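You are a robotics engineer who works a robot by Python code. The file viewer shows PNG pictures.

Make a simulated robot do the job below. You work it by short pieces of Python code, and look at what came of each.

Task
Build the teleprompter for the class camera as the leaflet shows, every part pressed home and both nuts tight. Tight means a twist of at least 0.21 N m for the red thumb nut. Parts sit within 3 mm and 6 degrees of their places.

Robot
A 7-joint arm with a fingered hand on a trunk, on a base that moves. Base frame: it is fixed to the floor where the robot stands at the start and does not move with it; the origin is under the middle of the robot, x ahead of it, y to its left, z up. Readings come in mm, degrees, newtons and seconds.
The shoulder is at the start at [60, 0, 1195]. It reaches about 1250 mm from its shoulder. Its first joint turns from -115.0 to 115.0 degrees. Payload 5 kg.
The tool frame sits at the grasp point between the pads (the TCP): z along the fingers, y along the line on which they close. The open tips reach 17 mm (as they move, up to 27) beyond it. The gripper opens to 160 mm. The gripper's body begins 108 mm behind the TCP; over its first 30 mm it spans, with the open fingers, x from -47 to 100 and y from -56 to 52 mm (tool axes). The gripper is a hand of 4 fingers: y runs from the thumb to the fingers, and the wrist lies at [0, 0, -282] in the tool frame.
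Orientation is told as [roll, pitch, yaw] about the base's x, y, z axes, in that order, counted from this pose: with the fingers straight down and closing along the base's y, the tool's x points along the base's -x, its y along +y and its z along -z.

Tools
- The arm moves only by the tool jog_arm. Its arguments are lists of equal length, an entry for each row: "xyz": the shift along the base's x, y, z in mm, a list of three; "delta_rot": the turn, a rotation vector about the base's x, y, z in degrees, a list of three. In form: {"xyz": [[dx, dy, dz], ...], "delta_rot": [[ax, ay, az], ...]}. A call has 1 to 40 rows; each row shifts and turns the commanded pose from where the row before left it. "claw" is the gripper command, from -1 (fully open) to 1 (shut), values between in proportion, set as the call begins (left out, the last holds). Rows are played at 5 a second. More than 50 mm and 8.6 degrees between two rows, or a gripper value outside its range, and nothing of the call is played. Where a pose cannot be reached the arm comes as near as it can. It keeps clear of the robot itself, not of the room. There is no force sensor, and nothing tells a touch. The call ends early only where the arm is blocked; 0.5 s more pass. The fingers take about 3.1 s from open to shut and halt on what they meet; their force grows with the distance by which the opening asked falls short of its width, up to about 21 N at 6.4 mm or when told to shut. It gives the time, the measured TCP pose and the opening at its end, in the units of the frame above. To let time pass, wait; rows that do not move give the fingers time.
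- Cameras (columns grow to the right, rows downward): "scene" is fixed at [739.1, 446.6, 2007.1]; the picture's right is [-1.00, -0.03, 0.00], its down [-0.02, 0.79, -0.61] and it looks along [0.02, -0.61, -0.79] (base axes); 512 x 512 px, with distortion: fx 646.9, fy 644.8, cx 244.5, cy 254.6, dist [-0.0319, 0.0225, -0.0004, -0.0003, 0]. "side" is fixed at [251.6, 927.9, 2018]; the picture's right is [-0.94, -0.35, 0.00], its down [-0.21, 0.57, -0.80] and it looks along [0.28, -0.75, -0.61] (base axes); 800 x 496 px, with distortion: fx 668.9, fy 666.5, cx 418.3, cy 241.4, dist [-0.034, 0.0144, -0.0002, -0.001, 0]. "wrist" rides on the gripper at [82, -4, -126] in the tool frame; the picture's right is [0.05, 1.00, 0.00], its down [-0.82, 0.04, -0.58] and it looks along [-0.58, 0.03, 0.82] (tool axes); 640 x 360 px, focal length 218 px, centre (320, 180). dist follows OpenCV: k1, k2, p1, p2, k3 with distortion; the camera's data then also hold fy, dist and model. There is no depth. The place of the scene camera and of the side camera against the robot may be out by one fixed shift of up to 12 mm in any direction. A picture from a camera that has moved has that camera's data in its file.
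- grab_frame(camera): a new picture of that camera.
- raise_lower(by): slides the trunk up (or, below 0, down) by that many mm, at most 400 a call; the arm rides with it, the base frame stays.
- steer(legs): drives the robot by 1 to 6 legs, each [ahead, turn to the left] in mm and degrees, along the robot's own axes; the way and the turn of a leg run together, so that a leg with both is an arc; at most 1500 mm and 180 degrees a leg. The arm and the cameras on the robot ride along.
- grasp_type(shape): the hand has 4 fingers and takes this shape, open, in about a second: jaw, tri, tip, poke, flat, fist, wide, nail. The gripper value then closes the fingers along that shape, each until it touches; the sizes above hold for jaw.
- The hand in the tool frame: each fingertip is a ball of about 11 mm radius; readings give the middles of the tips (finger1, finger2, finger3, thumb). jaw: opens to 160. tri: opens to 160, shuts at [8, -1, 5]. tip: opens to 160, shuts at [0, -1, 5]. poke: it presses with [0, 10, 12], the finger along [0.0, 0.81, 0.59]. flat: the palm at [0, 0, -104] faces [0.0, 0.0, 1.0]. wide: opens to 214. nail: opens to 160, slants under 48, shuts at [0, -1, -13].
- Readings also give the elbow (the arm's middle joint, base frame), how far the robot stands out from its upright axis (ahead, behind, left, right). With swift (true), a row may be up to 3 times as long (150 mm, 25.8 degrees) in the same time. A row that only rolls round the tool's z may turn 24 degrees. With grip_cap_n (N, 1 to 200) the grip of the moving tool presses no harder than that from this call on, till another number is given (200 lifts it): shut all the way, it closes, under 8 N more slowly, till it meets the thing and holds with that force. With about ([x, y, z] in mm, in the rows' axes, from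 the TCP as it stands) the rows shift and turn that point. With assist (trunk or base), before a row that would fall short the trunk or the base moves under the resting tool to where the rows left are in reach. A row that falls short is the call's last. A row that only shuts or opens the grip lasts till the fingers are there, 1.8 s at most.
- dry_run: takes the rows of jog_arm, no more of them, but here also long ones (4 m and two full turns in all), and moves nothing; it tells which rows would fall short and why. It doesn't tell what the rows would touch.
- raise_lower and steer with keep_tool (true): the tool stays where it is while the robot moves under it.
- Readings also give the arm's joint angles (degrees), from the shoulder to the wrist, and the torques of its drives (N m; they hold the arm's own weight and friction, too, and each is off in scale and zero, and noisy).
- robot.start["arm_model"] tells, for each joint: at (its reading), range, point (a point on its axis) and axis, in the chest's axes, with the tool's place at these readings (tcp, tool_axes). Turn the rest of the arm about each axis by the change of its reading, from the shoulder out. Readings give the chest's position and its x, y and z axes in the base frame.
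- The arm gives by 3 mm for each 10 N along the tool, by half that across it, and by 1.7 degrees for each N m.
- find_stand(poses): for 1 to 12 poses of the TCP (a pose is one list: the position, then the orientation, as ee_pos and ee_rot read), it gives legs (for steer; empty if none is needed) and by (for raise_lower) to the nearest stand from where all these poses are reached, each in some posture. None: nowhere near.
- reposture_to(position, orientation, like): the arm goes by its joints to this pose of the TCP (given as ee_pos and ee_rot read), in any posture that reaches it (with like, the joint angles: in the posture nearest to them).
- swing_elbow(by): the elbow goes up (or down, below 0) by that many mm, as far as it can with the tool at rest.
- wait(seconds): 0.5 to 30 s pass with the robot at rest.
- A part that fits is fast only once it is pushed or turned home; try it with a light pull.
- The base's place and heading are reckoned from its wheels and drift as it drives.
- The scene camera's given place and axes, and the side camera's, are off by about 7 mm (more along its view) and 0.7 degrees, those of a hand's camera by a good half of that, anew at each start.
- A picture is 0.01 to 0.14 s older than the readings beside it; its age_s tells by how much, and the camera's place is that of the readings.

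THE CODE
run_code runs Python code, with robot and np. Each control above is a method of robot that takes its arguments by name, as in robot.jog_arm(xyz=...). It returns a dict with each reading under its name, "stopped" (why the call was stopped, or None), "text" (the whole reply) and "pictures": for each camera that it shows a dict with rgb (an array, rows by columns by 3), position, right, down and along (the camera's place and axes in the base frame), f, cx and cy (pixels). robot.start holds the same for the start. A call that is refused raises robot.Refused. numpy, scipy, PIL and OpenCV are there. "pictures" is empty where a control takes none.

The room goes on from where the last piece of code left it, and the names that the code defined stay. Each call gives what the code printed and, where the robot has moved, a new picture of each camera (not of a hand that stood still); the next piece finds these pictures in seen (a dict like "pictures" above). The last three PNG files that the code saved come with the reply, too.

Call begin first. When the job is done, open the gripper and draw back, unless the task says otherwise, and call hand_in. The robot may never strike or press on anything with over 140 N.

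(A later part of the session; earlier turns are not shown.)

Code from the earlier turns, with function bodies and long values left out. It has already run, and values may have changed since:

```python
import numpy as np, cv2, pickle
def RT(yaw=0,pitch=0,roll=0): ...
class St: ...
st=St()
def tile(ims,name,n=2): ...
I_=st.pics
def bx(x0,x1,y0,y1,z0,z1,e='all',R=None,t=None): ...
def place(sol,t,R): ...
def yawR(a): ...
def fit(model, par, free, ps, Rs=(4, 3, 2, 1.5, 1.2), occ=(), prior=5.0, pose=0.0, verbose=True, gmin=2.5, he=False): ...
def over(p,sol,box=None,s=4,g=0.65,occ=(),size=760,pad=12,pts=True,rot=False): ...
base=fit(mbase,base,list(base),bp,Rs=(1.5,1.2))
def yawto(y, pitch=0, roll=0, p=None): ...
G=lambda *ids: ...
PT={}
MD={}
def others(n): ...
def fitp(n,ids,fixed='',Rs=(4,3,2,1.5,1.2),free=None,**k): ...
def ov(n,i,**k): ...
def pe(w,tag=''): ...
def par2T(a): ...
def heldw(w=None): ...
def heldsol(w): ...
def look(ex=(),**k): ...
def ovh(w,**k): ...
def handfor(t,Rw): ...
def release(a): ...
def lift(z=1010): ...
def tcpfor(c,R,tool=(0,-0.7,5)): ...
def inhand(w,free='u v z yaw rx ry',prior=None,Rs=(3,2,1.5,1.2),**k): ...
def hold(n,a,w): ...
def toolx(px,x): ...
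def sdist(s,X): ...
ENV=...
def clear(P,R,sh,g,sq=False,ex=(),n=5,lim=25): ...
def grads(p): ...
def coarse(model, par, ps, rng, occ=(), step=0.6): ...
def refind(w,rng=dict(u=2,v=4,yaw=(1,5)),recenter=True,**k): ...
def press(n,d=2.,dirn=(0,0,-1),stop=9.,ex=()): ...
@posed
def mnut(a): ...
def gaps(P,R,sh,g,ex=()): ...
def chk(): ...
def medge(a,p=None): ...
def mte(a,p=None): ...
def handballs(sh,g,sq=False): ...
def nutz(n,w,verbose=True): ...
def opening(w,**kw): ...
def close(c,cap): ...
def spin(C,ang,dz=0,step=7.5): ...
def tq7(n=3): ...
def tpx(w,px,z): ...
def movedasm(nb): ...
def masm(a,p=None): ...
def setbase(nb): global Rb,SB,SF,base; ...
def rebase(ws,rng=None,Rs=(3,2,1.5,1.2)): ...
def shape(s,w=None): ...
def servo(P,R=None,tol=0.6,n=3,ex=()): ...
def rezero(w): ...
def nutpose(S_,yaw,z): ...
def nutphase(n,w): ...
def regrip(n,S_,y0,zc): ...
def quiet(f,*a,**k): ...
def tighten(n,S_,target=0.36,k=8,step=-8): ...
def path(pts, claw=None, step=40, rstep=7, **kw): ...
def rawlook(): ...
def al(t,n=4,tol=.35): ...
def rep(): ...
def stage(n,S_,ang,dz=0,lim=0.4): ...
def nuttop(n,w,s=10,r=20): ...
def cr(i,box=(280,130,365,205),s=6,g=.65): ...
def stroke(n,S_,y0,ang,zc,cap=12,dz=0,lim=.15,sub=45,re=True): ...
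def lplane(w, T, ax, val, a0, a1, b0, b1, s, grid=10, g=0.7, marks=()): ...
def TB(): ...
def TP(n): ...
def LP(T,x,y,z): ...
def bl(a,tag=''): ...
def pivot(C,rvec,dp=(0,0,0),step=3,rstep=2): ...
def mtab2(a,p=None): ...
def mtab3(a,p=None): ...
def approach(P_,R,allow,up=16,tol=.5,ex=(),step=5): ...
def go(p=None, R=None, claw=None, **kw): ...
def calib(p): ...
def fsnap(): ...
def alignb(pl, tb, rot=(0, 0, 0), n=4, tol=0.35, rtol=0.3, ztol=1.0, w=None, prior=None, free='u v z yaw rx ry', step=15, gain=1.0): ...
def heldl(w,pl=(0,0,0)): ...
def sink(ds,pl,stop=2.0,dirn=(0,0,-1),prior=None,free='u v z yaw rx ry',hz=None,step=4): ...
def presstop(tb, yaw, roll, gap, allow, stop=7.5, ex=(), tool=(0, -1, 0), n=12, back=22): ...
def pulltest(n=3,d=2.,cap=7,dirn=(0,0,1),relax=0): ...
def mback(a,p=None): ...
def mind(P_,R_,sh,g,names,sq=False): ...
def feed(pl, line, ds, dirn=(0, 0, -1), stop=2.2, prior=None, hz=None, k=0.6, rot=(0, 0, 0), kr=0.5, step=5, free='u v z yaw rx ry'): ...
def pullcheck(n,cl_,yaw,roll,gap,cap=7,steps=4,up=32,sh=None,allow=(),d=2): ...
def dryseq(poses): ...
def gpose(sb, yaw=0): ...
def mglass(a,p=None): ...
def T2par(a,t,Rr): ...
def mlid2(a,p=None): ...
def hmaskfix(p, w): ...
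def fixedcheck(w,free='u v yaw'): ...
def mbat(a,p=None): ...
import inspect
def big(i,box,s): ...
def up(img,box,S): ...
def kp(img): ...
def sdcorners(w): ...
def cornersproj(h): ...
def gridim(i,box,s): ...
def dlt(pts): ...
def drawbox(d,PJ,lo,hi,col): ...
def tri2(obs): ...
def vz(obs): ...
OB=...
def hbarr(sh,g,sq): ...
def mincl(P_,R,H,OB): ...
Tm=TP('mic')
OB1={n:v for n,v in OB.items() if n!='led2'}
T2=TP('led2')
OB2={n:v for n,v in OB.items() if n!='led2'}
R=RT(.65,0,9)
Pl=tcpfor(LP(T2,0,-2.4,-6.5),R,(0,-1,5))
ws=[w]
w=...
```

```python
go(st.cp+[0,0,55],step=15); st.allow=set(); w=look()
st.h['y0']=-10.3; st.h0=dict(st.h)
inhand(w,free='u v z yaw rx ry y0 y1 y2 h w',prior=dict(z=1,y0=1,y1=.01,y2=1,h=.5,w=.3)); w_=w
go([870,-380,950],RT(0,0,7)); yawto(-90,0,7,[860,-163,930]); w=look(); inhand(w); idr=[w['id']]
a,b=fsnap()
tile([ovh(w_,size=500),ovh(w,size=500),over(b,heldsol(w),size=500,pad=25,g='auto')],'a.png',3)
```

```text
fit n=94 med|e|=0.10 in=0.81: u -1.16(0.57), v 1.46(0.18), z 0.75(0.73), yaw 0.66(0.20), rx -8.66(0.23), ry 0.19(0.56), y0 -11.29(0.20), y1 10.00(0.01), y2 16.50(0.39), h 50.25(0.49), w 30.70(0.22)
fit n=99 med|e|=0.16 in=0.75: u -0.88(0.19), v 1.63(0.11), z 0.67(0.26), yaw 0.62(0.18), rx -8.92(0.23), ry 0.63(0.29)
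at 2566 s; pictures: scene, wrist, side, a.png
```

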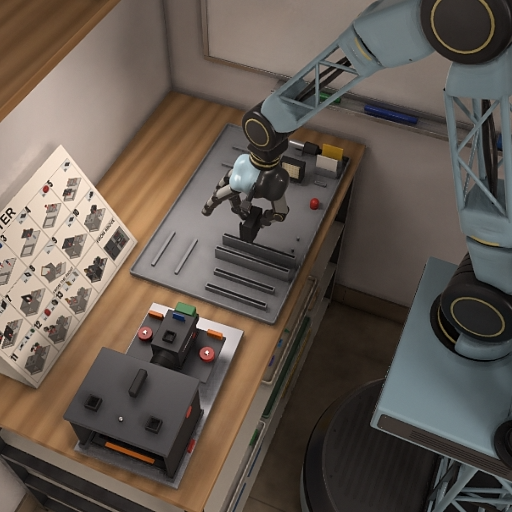

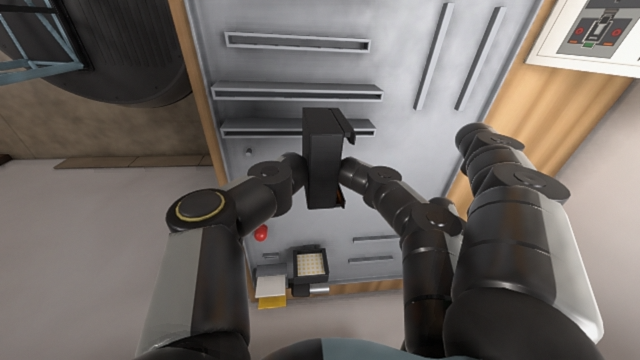

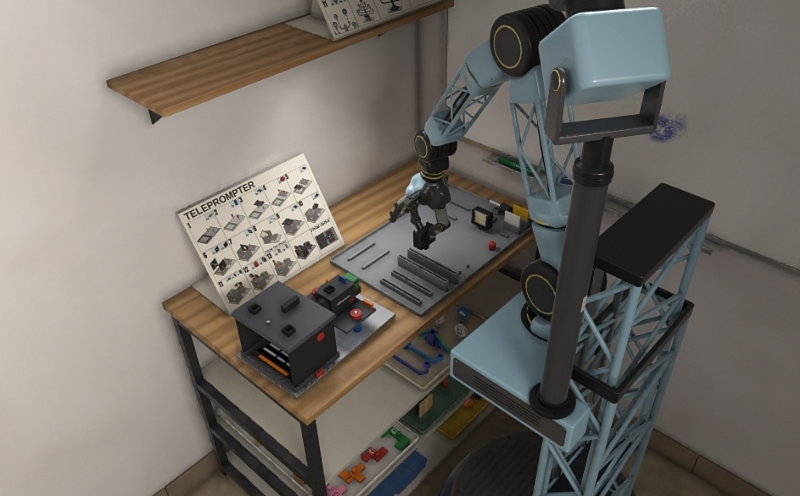

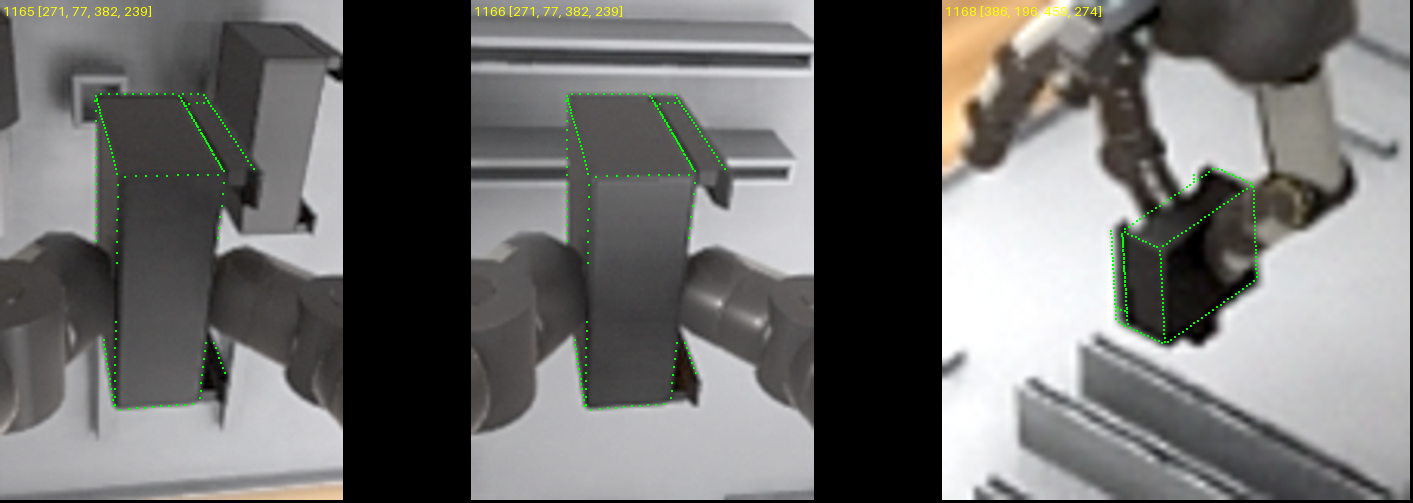

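```python
go([860,-200,915]); w=look(); idr.append(w['id'])
go([830,-130,915]); w=look(); idr.append(w['id'])
go([860,-235,915]); w=look(); idr.append(w['id'])
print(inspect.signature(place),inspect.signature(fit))
def mrk(p): 
    s=bx(-p['w'],p['w'],-p['l'],p['l'],0,p['h'],e='all'); s['R']=yawR(p['yaw']); s['t']=np.array([p['u'],p['v'],p['z']]); return [s]
rk={}
for n in ['r3','r4']:
    rk[n]=fit(mrk,dict(PT[n]),'u v yaw w l h',G(*idr),Rs=(4,3,2,1.5,1.2),occ=others(n))
tile([over(I_[i],mrk(rk['r3'])+mrk(rk['r4']),size=700,pad=5) for i in idr],'a.png',2)
```

```text
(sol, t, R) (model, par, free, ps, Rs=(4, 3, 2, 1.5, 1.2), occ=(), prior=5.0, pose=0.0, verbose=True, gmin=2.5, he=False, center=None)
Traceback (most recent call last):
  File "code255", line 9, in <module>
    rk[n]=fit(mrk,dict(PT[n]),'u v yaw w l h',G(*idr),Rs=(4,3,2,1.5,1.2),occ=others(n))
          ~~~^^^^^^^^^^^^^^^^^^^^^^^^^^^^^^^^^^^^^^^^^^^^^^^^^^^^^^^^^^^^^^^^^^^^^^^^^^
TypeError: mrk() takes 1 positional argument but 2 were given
at 2571 s; pictures: scene, wrist, side
```

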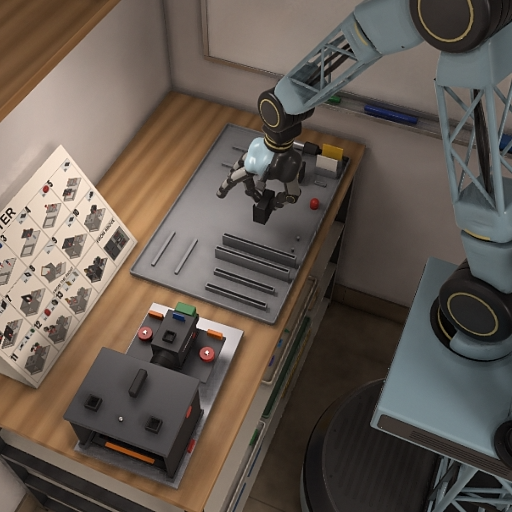

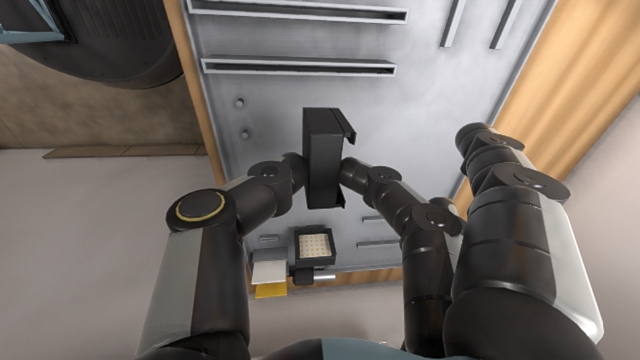

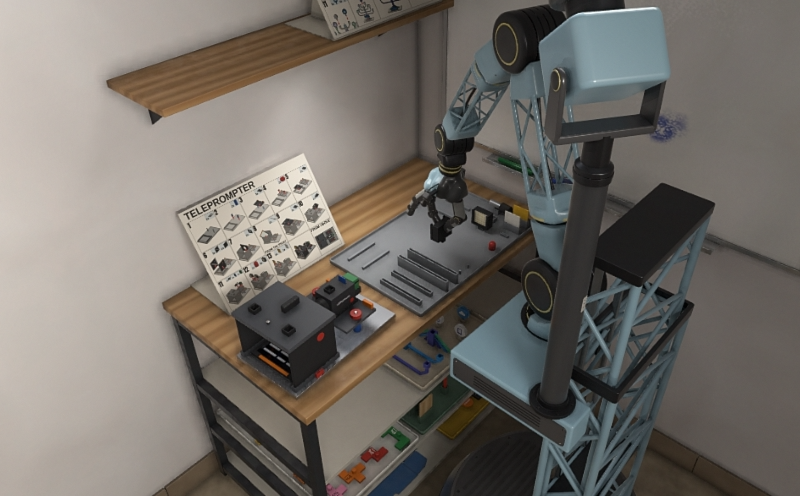

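```python
def mrk(p,pic=None): 
    s=bx(-p['w'],p['w'],-p['l'],p['l'],0,p['h'],e='t'); return place([s],np.array([p['u'],p['v'],p['z']]),yawR(p['yaw']))
print([ (i,I_[i]['P'].round(1),(I_[i]['P']-I_[i]['P0']).round(1)) for i in idr])
tile([over(I_[i],mrk(PT['r3'])+mrk(PT['r4']),size=700,pad=5) for i in idr],'b.png',2)
rk={}
for n in ['r3','r4']:
    rk[n]=fit(mrk,dict(PT[n]),'u v yaw w l h',G(*idr),Rs=(3,2,1.5,1.2))
tile([over(I_[i],mrk(rk['r3'])+mrk(rk['r4']),size=700,pad=5) for i in idr],'a.png',2)
```

```text
[(1166, array([ 861.1, -164.9,  938.5]), array([ 0.4,  0. , -0.2])), (1169, array([ 859.5, -202.1,  922.8]), array([ 0.6, -0.2,  0.2])), (1170, array([ 829.1, -132. ,  922.1]), array([-0.1,  0.1, -0.3])), (1171, array([ 859.4, -235.6,  924.4]), array([ 0.1, -0. , -0.3]))]
fit n=182 med|e|=0.10 in=0.95: u 851.14(0.14), v -141.85(0.06), yaw 0.58(0.05), w 89.75(0.18), l 5.75(0.04), h 32.63(0.30)
fit n=159 med|e|=0.10 in=0.94: u 851.42(0.17), v -184.82(0.12), yaw 0.62(0.06), w 89.65(0.24), l 5.72(0.05), h 32.90(0.44)
at 2571 s; pictures: b.png, a.png
```

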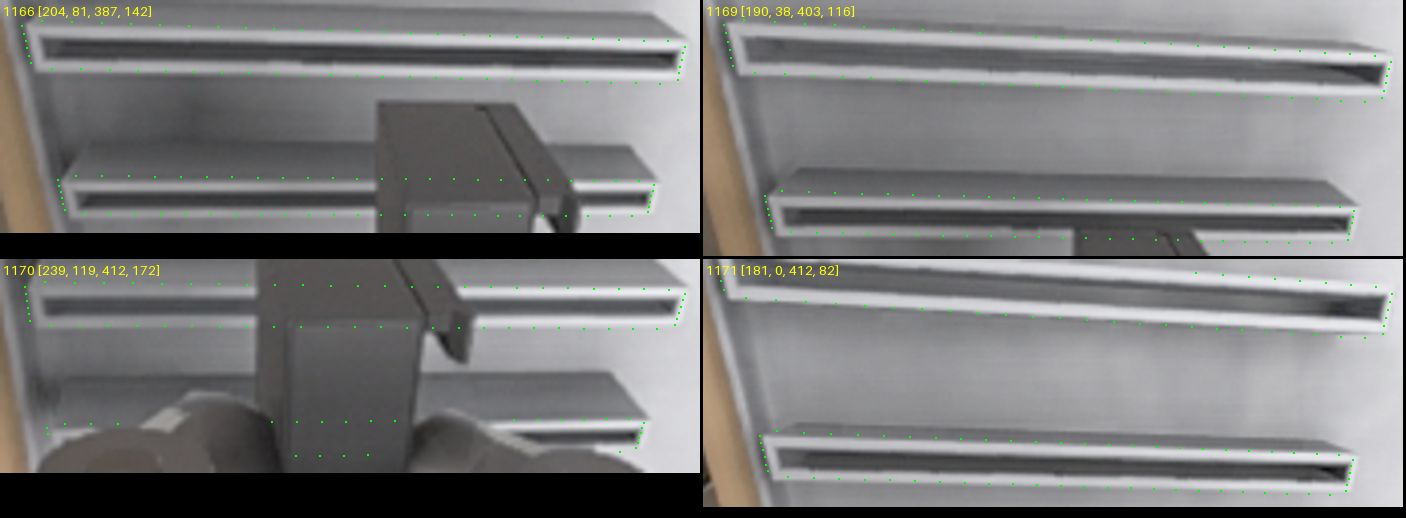

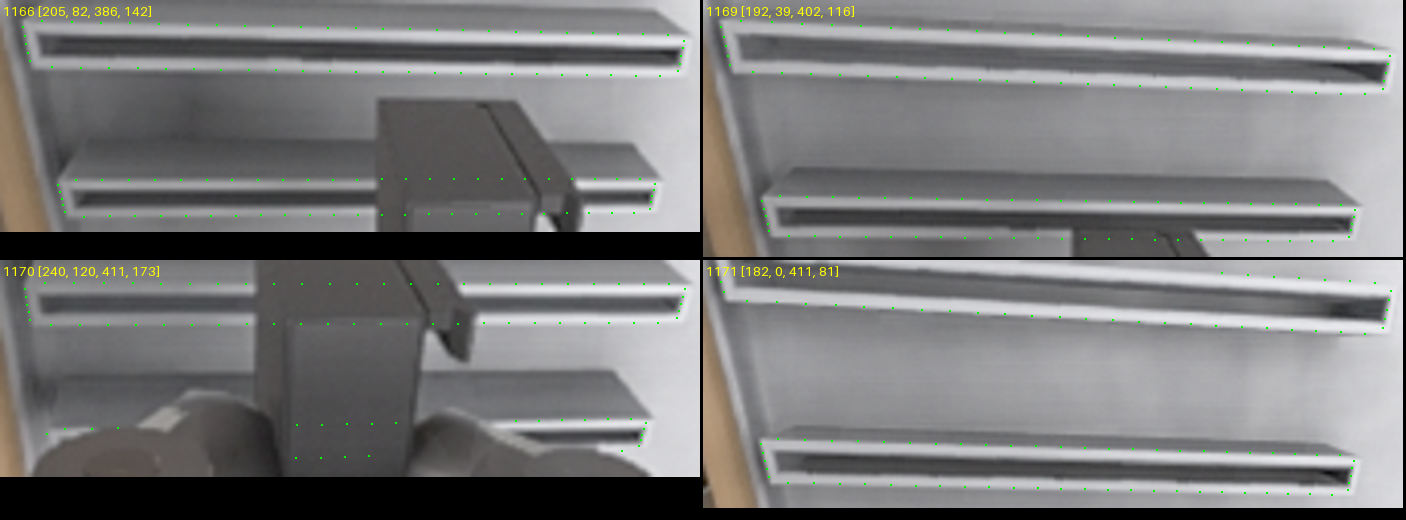

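```python
for n in rk: PT[n].update({k:rk[n][k] for k in ['u','v','yaw','w','l','h']})
def w2b(X): return TB()[1].T@(np.array(X,float)-TB()[0])
go([860,-163,895]); st.h0=dict(st.h)
pl=(0,0,-st.h['h']); rotp=(0,0,-89.4-base['yaw'])
w=alignb(pl,w2b([860,-163.3,830]),rot=rotp,n=2,tol=.7,rtol=.5)
st.allow={'r3','r4'}
w=alignb(pl,w2b([860,-163.3,821.5]),rot=rotp,n=1,w=w,tol=.7,rtol=.5,step=6)
e0=w['P']-st.cp
for i in range(4):
    go(st.cp+[0,0,-1.3],step=3); w=look(); inhand(w,prior=dict(z=1),verbose=False); a=heldw(w); g=w['P']-st.cp-e0; print(round(a['z']-a['h'],1),round(a['rx'],1),round(a['ry'],1),g.round(1),st.tq[[1,3]])
    if g[2]>1.1: break
opening(34,grip_cap_n=200); release(a); st.allow={'led2'}; w=look(['led2']); fitp('led2',[w['id']],free='u v z yaw rx ry')
go(st.cp+[0,0,40],step=10); st.allow=set(); w=look(['led2']); fitp('led2',[w['id']],free='u v z yaw rx ry')
```

```text
ab 1172 e [  1.17   0.45 -25.24] r [-0.46 -2.03  0.26] hz 0.7 16.5
  ab 1173 e [ 0.07 -0.29  1.02] r [-0.28 -0.15 -0.22] hz 0.7 16.5
  ab 1174 e [-0.5  -0.07  0.01] r [ 0.07 -0.03 -0.11] hz 0.7 16.5
  ab 1174 e [-0.5  -0.07 -8.49] r [ 0.07 -0.03 -0.11] hz 0.7 16.5
  ab 1175 e [ 0.81 -1.12 -0.64] r [ 0.18 -0.12 -0.19] hz 0.7 16.5
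819.9 0.7 0.5 [ 0.5 -0.7 -0.9] [-25.77  -9.06]
819.6 0.6 0.7 [ 0.5 -0.6  0.2] [-24.62  -8.55]
819.8 0.7 0.8 [ 0.6 -0.6  1.5] [-23.28  -8.74]
led2 fit n=114 med|e|=0.15 in=0.76: u 859.82(0.16), v -162.87(0.27), z 870.82(0.48), yaw -89.05(0.18), rx 0.88(0.30), ry 0.72(0.22)
led2 fit n=125 med|e|=0.19 in=0.71: u 860.51(0.21), v -163.03(0.32), z 870.21(0.69), yaw -89.26(0.22), rx 0.94(0.34), ry 0.94(0.30)
at 2582 s; pictures: scene, wrist, side
```

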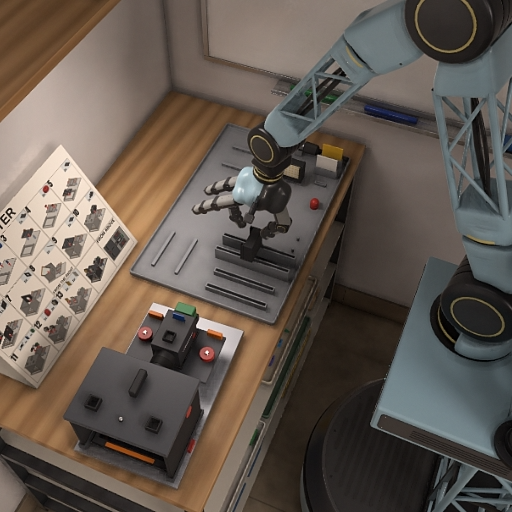

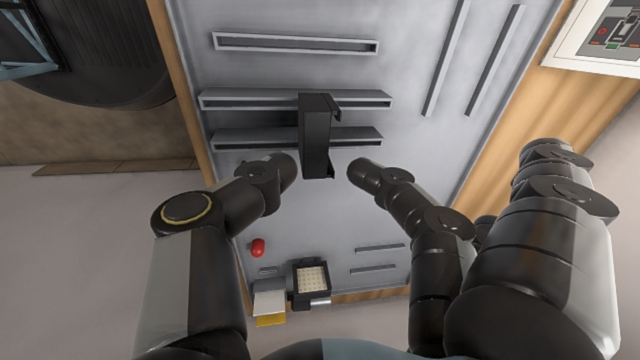

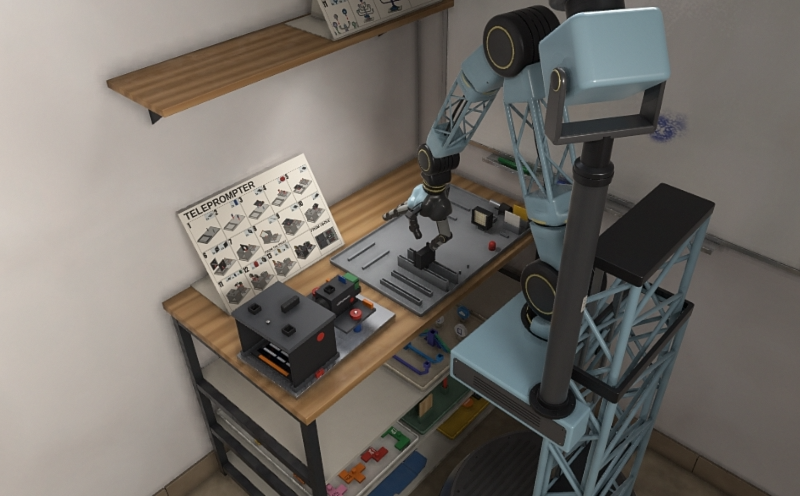

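```python
lift(940); go([945,-400,930],RT(-90,0,0)); opening(70); go([945,-460,900],RT(-100,0,0)); w1=look(); 
go([900,-490,905],RT(-90,0,0)); w2=look()
yawto(-140,0,0,[925,-450,905]); w3=look()
idm2=[w1['id'],w2['id'],w3['id']]
tile([ov('mic',i,size=550,pad=14) for i in idm2],'a.png',3)
OB2={n:[s for s in (ENV[n] if n in ENV else MD[n](PT[n])) if not s.get('ghost')] for n in ['pentray','wall','rim','tray','table','led1','yel','white','bars']}
for rol in [6,10,14,18]:
    R=RT(-180.5,0,rol); P_=tcpfor(LP(Tm,0,0,0),R,(0,-1,5)); print('mic',rol,mincl(P_,R,hbarr('jaw',35,False),OB2),mincl(P_,R,hbarr('jaw',18,True),OB2))
Ps=LP(TP('cam'),0,18,61+30+5)
print(dryseq([([900,-450,1000],RT(-180,0,12)),(Ps+[0,0,80],RT(-225,0,12)),(Ps+[0,0,80],RT(-267,0,12)),(Ps,RT(-267,0,12))])['text'])
```

```text
mic 6 (-3.3, 'pentray', 'f1-2') (-1.0, 'pentray', 'f1-2')
mic 10 (-0.8, 'pentray', 'f1-2') (2.6, 'pentray', 'f1-2')
mic 14 (0.8, 'led1', 'thumb-2') (5.2, 'led1', 'thumb-2')
mic 18 (-3.3, 'led1', 'thumb-2') (1.4, 'led1', 'thumb-2')
every row is in reach
fingertips at the last pose, as now bent (base frame): [[771.0, -181.0, 986.0], [850.0, -176.0, 949.0], [790.0, -124.0, 986.0], [936.0, -206.0, 932.0]]
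every row is in reach
fingertips at the last pose, as now bent (base frame): [[771.0, -181.0, 986.0], [850.0, -176.0, 949.0], [790.0, -124.0, 986.0], [936.0, -206.0, 932.0]]
at 2592 s; pictures: scene, wrist, side, a.png
```

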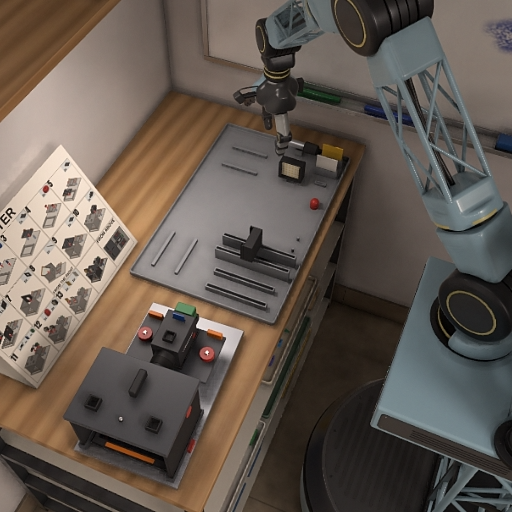

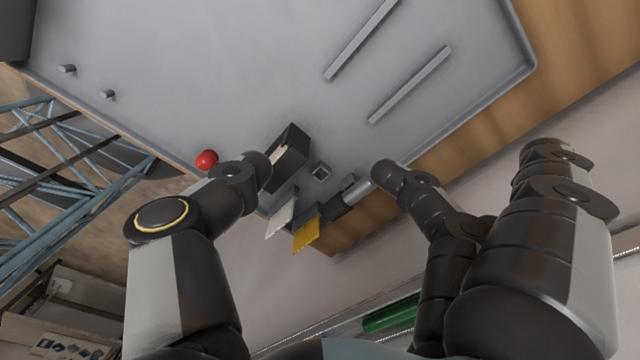

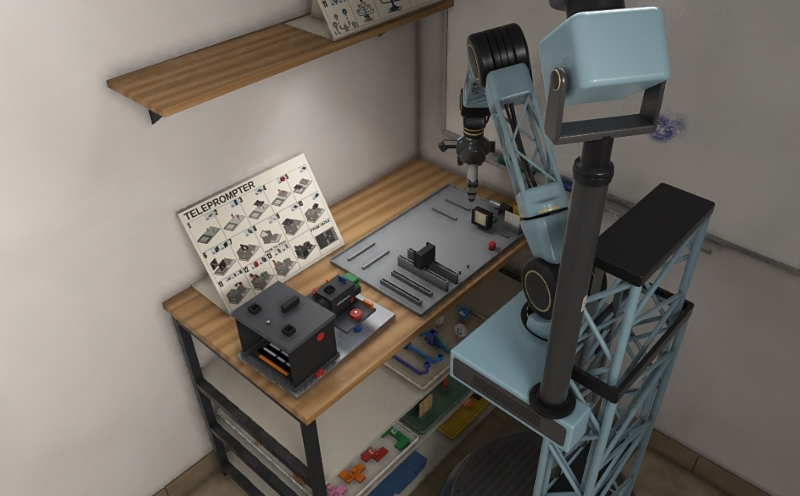

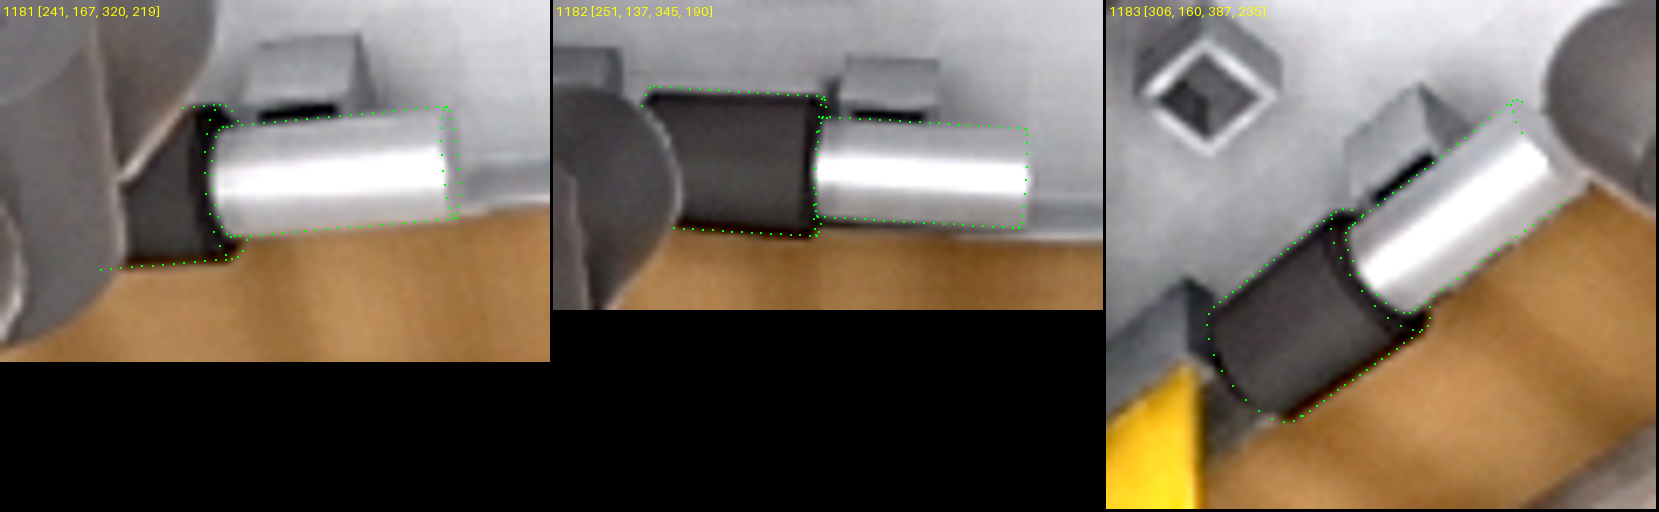

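```python
def mst(p,pic=None): return place([bx(-p['w'],p['w'],-p['w'],p['w'],0,p['h'],e='all')],np.array([p['u'],p['v'],785.8]),yawR(p['yaw']))
micsol=MD['mic'](PT['mic'])
sM=fit(mst,dict(u=886,v=-545,yaw=0,w=10,h=12),'u v w h yaw',G(*idm2),Rs=(4,3,2,1.5,1.2),occ=micsol+MD['led1'](PT['led1']))
sL=fit(mst,dict(u=870,v=-498,yaw=0,w=10,h=12),'u v w h yaw',G(*idm2,1165),Rs=(4,3,2,1.5,1.2),occ=micsol+MD['led1'](PT['led1']))
tile([over(I_[i],mst(sM)+mst(sL),size=550,pad=12,g='auto',occ=micsol) for i in idm2],'a.png',3)
H=hbarr('jaw',33,False)
for y0,rr in [(0,range(-26,-12,2)),(-180,range(6,20,2))]:
    res=[]
    for rol in rr:
        for pit in [-20,-10,0,10,20]:
            R=RT(y0-.5,pit,rol); P_=tcpfor(LP(Tm,0,0,1),R,(0,-1,5)); res.append((mincl(P_,R,H,OB2),pit,rol))
    res.sort(key=lambda r:-r[0][0]); print(y0,res[:4])
OB3={k:v for k,v in OB2.items() if k!='led1'}
for y0,rr in [(0,range(-35,-12,5)),(-180,range(10,40,5))]:
    for rol in rr:
        R=RT(y0-.5,0,rol); P_=tcpfor(LP(Tm,0,0,1),R,(0,-1,5)); print(y0,rol,mincl(P_,R,H,OB3))
```

```text
fit n=78 med|e|=0.19 in=0.82: u 885.77(0.28), v -544.29(0.36), w 10.38(0.20), h 22.97(0.63), yaw 0.59(1.43)
fit n=141 med|e|=0.14 in=0.82: u 870.31(0.13), v -499.64(0.14), w 10.33(0.08), h 13.82(0.36), yaw 0.20(0.77)
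0 [((2.2, 'pentray', 'thumb-2'), -10, -18), ((1.9, 'led1', 'f1-2'), 10, -20), ((1.9, 'pentray', 'thumb-2'), 10, -18), ((1.7, 'led1', 'f1-2'), 0, -20)]
-180 [((1.7, 'pentray', 'f1-2'), 0, 12), ((1.7, 'led1', 'thumb-2'), 0, 14), ((1.6, 'led1', 'thumb-2'), -10, 14), ((1.3, 'led1', 'thumb-2'), 10, 14)]
0 -35 (1.9, 'tray', 'f1-tip')
0 -30 (4.0, 'tray', 'f1-tip')
0 -25 (6.1, 'tray', 'f1-tip')
0 -20 (3.5, 'pentray', 'thumb-2')
0 -15 (-1.4, 'pentray', 'thumb-2')
-180 10 (-0.8, 'pentray', 'f1-2')
-180 15 (4.8, 'pentray', 'f1-2')
-180 20 (8.8, 'pentray', 'f1-2')
-180 25 (6.6, 'tray', 'thumb-tip')
-180 30 (4.4, 'tray', 'thumb-tip')
-180 35 (2.3, 'tray', 'thumb-tip')
at 2592 s; pictures: a.png
```

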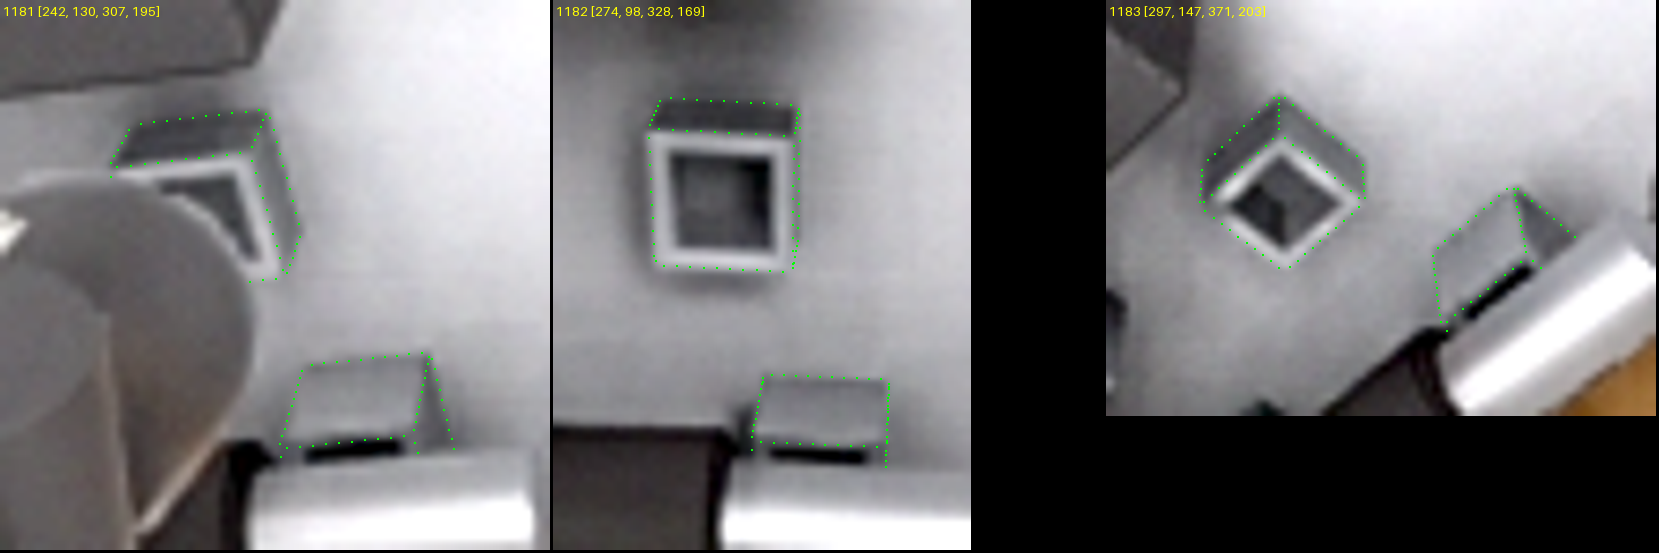

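```python
shp={k:PT['led2'][k] for k in ['w','y0','y1','y2','h']}; PT['led1'].update(shp); PT['led1']['v']-=1.0
opening(32,grip_cap_n=200); yawto(0.6,0,5,[870,-444,915]); w=look(['led1']); idl=idm2+[w['id'],1165,1154,1155]
fitp('led1',idl,free='u v z yaw rx ry y0 y2 h w'); T1=TP('led1')
R=RT(PT['led1']['yaw'],0,5); Pl=tcpfor(LP(T1,0,-.6,-8),R,(0,-1,5)); clear(Pl,R,'tip',32)
w=approach(Pl,R,{'led1'},up=20)
close(0,6); close(0,16); w=look(['led1']); pe(w)
led1_0=dict(PT['led1'])
fitp('led1',[w['id']],free='u v z yaw rx',prior=dict(u=.5,v=1,z=.3,yaw=1,rx=2)); hold('led1',PT['led1'],w)
for dz in [8,14]:
    go(st.cp+[0,0,dz],step=6); w=look(); inhand(w,prior=dict(z=1))
go(st.cp+[0,0,45],step=15); st.allow=set(); w=look(); inhand(w); ids1=[w['id']]
go(st.cp+[20,40,0]); w=look(); ids1.append(w['id'])
```

```text
led1 fit n=920 med|e|=0.26 in=0.62: u 869.85(0.09), v -443.50(0.07), z 851.51(0.17), yaw 0.39(0.10), rx -0.17(0.11), ry 0.20(0.16), y0 -10.96(0.09), y2 16.48(0.08), h 50.57(0.40), w 30.71(0.06)
clear: led1/thumb-tip 5.3
  servo 1185 [ -1.5    2.72 -54.96] [ 0.33  0.21 -0.06]
  servo 1186 [-0.34 -1.3   0.82] [-0.21 -0.04 -0.04]
  servo 1187 [-0.09  0.59 -0.59] [-0.2  -0.02 -0.08]
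 1189 P [ 869.79 -444.04  850.  ] ypr [0.51 0.03 5.21] P-cp [ 1.17 -1.34  8.84] read-P [ 0.22  0.24 -0.1 ] gap 31.6
miss [ 0.04  0.48 -1.41]
 1190 P [ 869.87 -444.31  849.57] ypr [0.53 0.03 5.18] P-cp [ 1.26 -1.6   8.41] read-P [0.17 0.41 0.13] gap 17.3
led1 fit n=100 med|e|=0.29 in=0.57: u 869.99(0.18), v -443.16(0.12), z 851.58(0.26), yaw 1.05(0.22), rx -1.42(0.30)
in hand u 0.13 v 1.32 z 1.90 yaw 0.51 rx -6.59 ry 0.19
fit n=103 med|e|=0.30 in=0.62: u -0.17(0.43), v 1.29(0.14), z 2.24(0.45), yaw 0.62(0.21), rx -6.42(0.32), ry -0.15(0.60)
fit n=106 med|e|=0.27 in=0.64: u -0.17(0.38), v 1.27(0.13), z 2.28(0.45), yaw 0.60(0.19), rx -6.45(0.27), ry -0.05(0.55)
fit n=103 med|e|=0.23 in=0.65: u 0.32(0.40), v 1.24(0.13), z 1.89(0.26), yaw 0.06(0.22), rx -6.28(0.27), ry -0.01(0.60)
at 2614 s; pictures: scene, wrist, side
```

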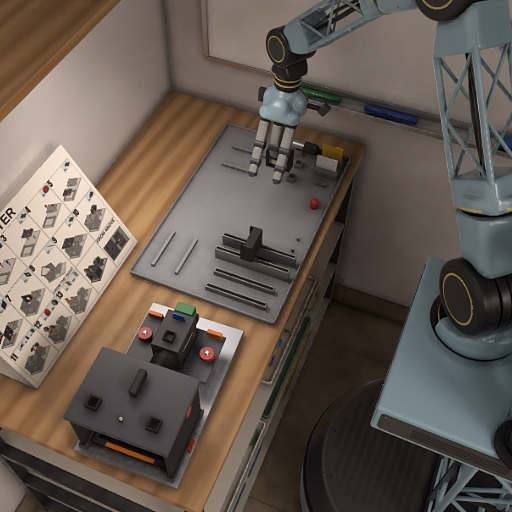

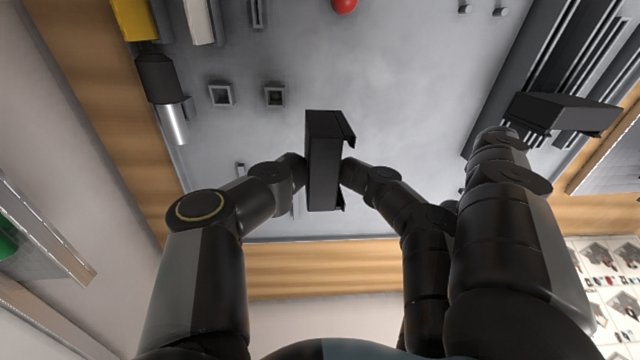

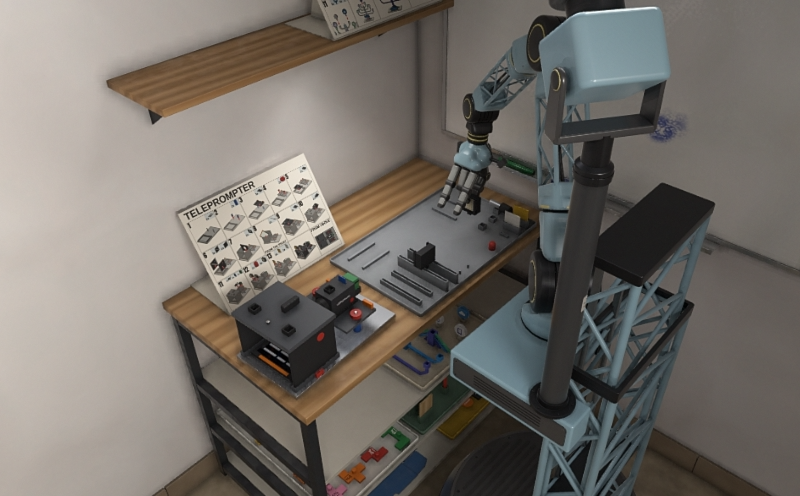

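```python
print(w['P']-st.cp); st.cp=w['P'].copy()
sL1=fit(mst,dict(u=870,v=-445,yaw=0,w=10.3,h=13.8),'u v h yaw',G(*ids1),Rs=(3,2,1.5,1.2))
sL=fit(mst,sL,'u v h yaw',G(*idm2,*ids1),Rs=(2,1.5,1.2),occ=micsol+MD['led1'](led1_0))
t,R_=par2T(led1_0); print('foot in led frame',R_.T@(np.array([sL1['u'],sL1['v'],790])-t))
st.h0=dict(st.h); pl=(0,0,-st.h['h'])
lift(960); yawto(-90,0,6.3,[927,-200,960]); go([927,-163,915])
w=alignb(pl,w2b([927,-162.6,832]),rot=rotp,n=2,tol=.7,rtol=.5)
st.allow={'r3','r4'}
w=alignb(pl,w2b([927,-162.6,822]),rot=rotp,n=1,w=w,tol=.7,rtol=.5,step=6)
e0=w['P']-st.cp
for i in range(5):
    go(st.cp+[0,0,-1.3],step=3); w=look(); inhand(w,prior=dict(z=1),verbose=False); a=heldw(w); g=w['P']-st.cp-e0; print(round(a['z']-a['h'],1),round(a['rx'],1),round(a['ry'],1),g.round(1),st.tq[[1,3]])
    if g[2]>1.1: break
print(mind(w['P'],w['R'],'tip',30,['led2']))
opening(30,grip_cap_n=200); release(a); st.allow={'led1','led2'}; w=look(['led1']); fitp('led1',[w['id']],free='u v z yaw rx ry')
go(st.cp+[0,0,40],step=10); st.allow=set(); w=look(['led1']); fitp('led1',[w['id']],free='u v z yaw rx ry')
```

```text
[ 1.56 -1.97  8.82]
fit n=69 med|e|=0.35 in=0.58: u 869.99(0.30), v -444.77(0.17), h 13.87(1.44), yaw 1.60(1.02)
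fit n=184 med|e|=0.14 in=0.84: u 870.36(0.10), v -499.65(0.11), h 13.82(0.31), yaw 0.71(0.64)
foot in led frame [  0.35  -1.1  -61.52]
  ab 1195 e [ -2.7   -0.19 -34.58] r [-0.05  1.79 -0.43] hz 1.8 17.4
  ab 1196 e [ 1.75 -0.61  0.05] r [ 0.1  -0.02  0.12] hz 1.9 17.4
  ab 1197 e [0.42 0.02 0.45] r [ 0.27 -0.01  0.11] hz 1.9 17.4
  ab 1197 e [ 0.42  0.02 -9.55] r [ 0.27 -0.01  0.11] hz 1.9 17.4
  ab 1198 e [ 0.14  0.34 -2.95] r [-0.56  0.03  0.26] hz 1.8 18.0
824.5 0.3 0.1 [-0.1 -0.   1.2] [-25.51  -8.4 ]
{'led2': (np.float64(10.2), 'thumb-0')}
led1 fit n=124 med|e|=0.21 in=0.61: u 926.12(0.11), v -161.36(0.38), z 879.61(0.92), yaw -88.95(0.16), rx -0.63(0.33), ry -0.85(0.21)
led1 fit n=140 med|e|=0.22 in=0.67: u 926.28(0.16), v -162.78(0.40), z 877.55(1.17), yaw -89.20(0.17), rx 0.19(0.34), ry -0.64(0.22)
at 2628 s; pictures: scene, wrist, side
```

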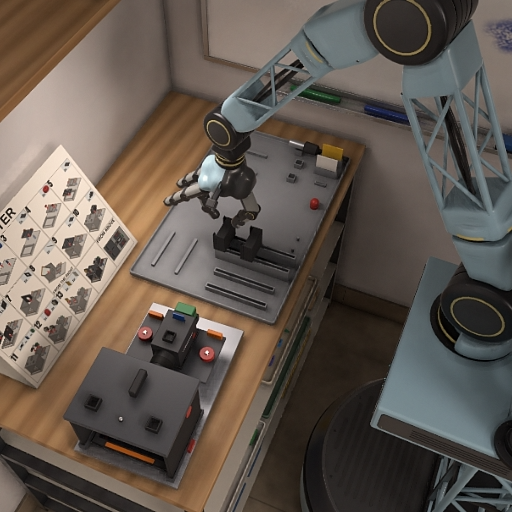

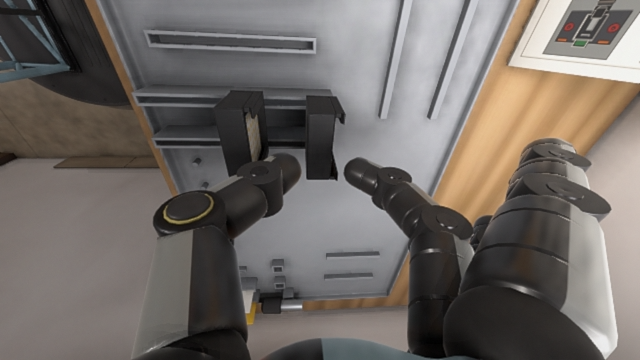

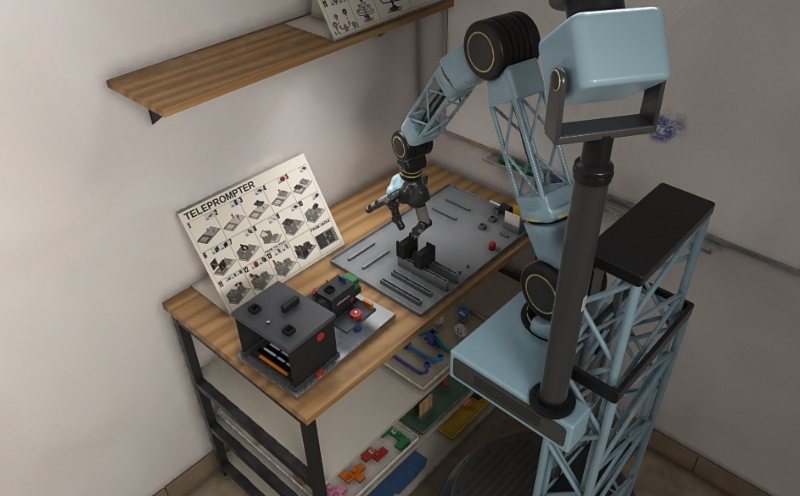

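```python
ids=[w['id']]
yawto(-135,0,0,[960,-130,935]); w=look(['led1','led2']); ids.append(w['id'])
yawto(-180,0,0,[960,-165,935]); w=look(['led1','led2']); ids.append(w['id'])
go([1010,-165,915]); w=look(['led1','led2']); ids.append(w['id'])
for n in ['led1','led2']: fitp(n,ids,free='u v z yaw rx ry')
tile([ov('led1',i,size=500,pad=25) for i in ids],'a.png',2)
```

```text
led1 fit n=426 med|e|=0.43 in=0.46: u 926.47(0.11), v -166.72(0.17), z 874.97(0.27), yaw -89.25(0.18), rx 4.78(0.34), ry -0.60(0.22)
led2 fit n=374 med|e|=0.30 in=0.64: u 859.30(0.15), v -163.23(0.13), z 868.62(0.23), yaw -90.00(0.24), rx 0.30(0.34), ry -0.37(0.22)
at 2633 s; pictures: scene, wrist, side, a.png
```

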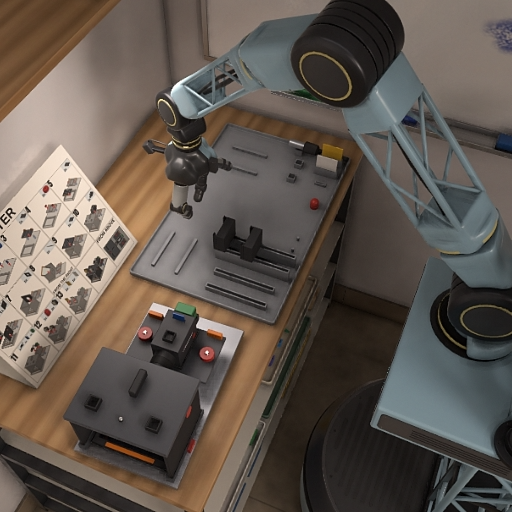

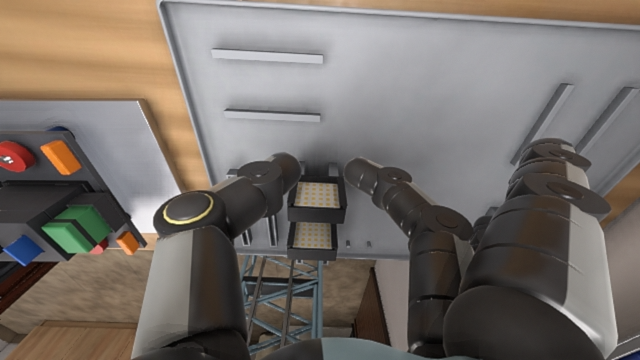

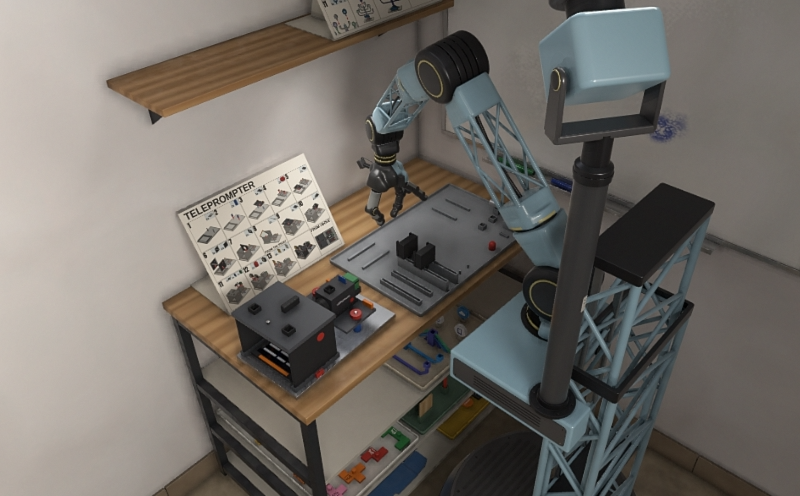

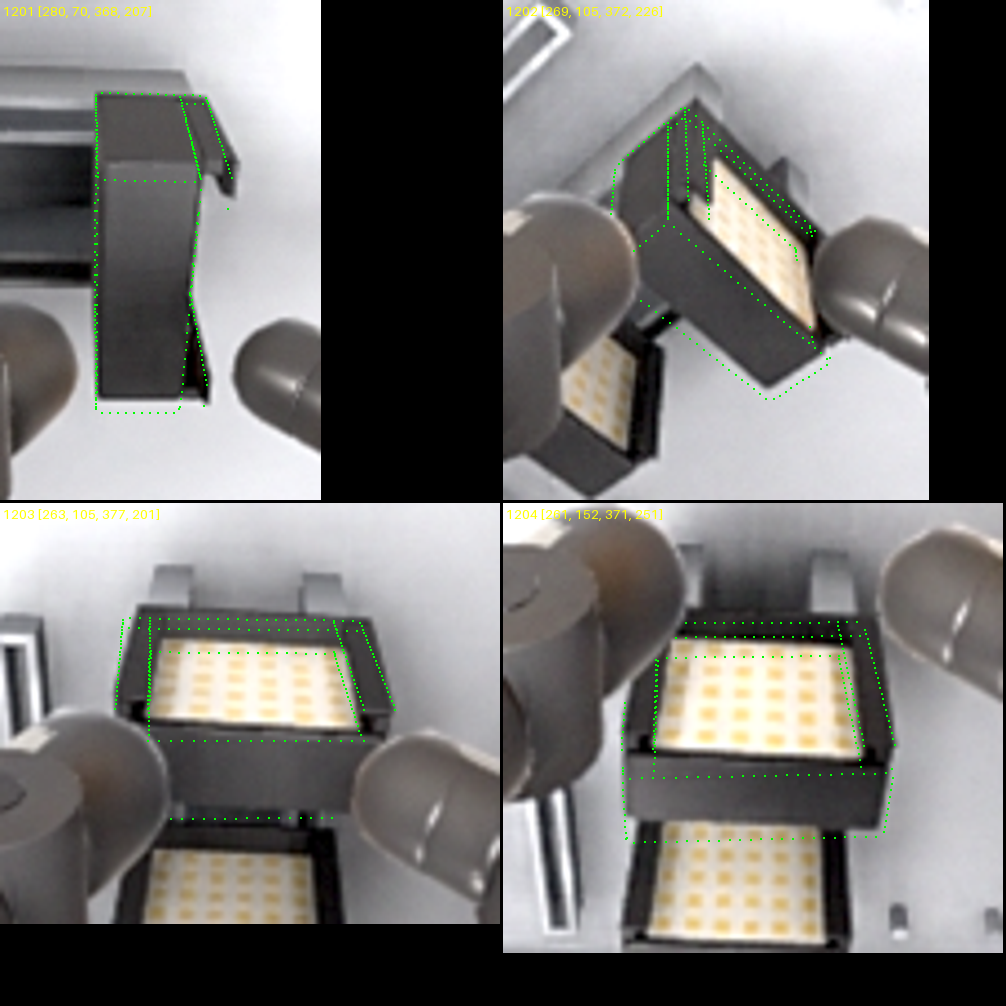

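```python
PT['led1'].update(u=926.5,v=-163.3,z=869.3,rx=0,ry=0,yaw=-89.3)
tile([ov('led1',i,size=400,pad=12) for i in ids],'b.png',4)
fitp('led1',ids,free='u v z yaw'); fitp('led1',ids,free='u v z yaw rx ry',Rs=(2,1.5,1.2))
tile([ov('led1',i,size=400,pad=12) for i in ids]+[ov('led2',i,size=400,pad=12) for i in ids],'a.png',4)
print([(i,(I_[i]['P']-I_[i]['P0']).round(1),(I_[i]['P']-I_[i]['tp']).round(1),(I_[i]['P']-I_[i]['cp']).round(1)) for i in range(1195,1205)])
```

```text
led1 fit n=492 med|e|=0.38 in=0.51: u 927.38(0.08), v -165.45(0.08), z 868.76(0.19), yaw -90.31(0.18)
led1 fit n=486 med|e|=0.34 in=0.56: u 927.36(0.10), v -165.60(0.12), z 868.61(0.16), yaw -90.57(0.17), rx 0.76(0.23), ry 0.54(0.18)
[(1195, array([-0.6,  0.3,  0.1]), array([-0.5, -0.8, -0. ]), array([ 1. , -1. ,  0.3])), (1196, array([-0.2, -0.4, -0.1]), array([ 0.5, -1.4,  0.1]), array([-0.7, -0.4,  0.2])), (1197, array([-0.3, -0.6,  0. ]), array([-0.3, -1.3, -0.2]), array([-1.2, -0.2, -0.2])), (1198, array([ 0.5,  0.1, -0.3]), array([ 0.9, -0.6, -0.9]), array([-1.5, -0.5,  2.7])), (1199, array([ 0.4,  0. , -0.3]), array([ 0.8, -0.7, -0.8]), array([-1.6, -0.5,  3.9])), (1200, array([-0. ,  0.2, -0.4]), array([-0.6, -0.3,  0.1]), array([-1.5, -0.6,  0.1])), (1201, array([-0.2, -0.3,  0.1]), array([ 0.1, -0.7,  0.4]), array([-2.2, -0.7, -0.1])), (1202, array([-0.4,  0. ,  0.1]), array([-0.5, -1.5, -0.3]), array([-1.8, -0.1,  0.5])), (1203, array([ 0. ,  0.4, -0.1]), array([-0., -1., -1.]), array([-3.1, -1.4, -0.4])), (1204, array([-0.4, -0.2, -0.4]), array([-1. , -0.5, -0.4]), array([-1.9, -2.4, -0.1]))]
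at 2633 s; pictures: b.png, a.png
```

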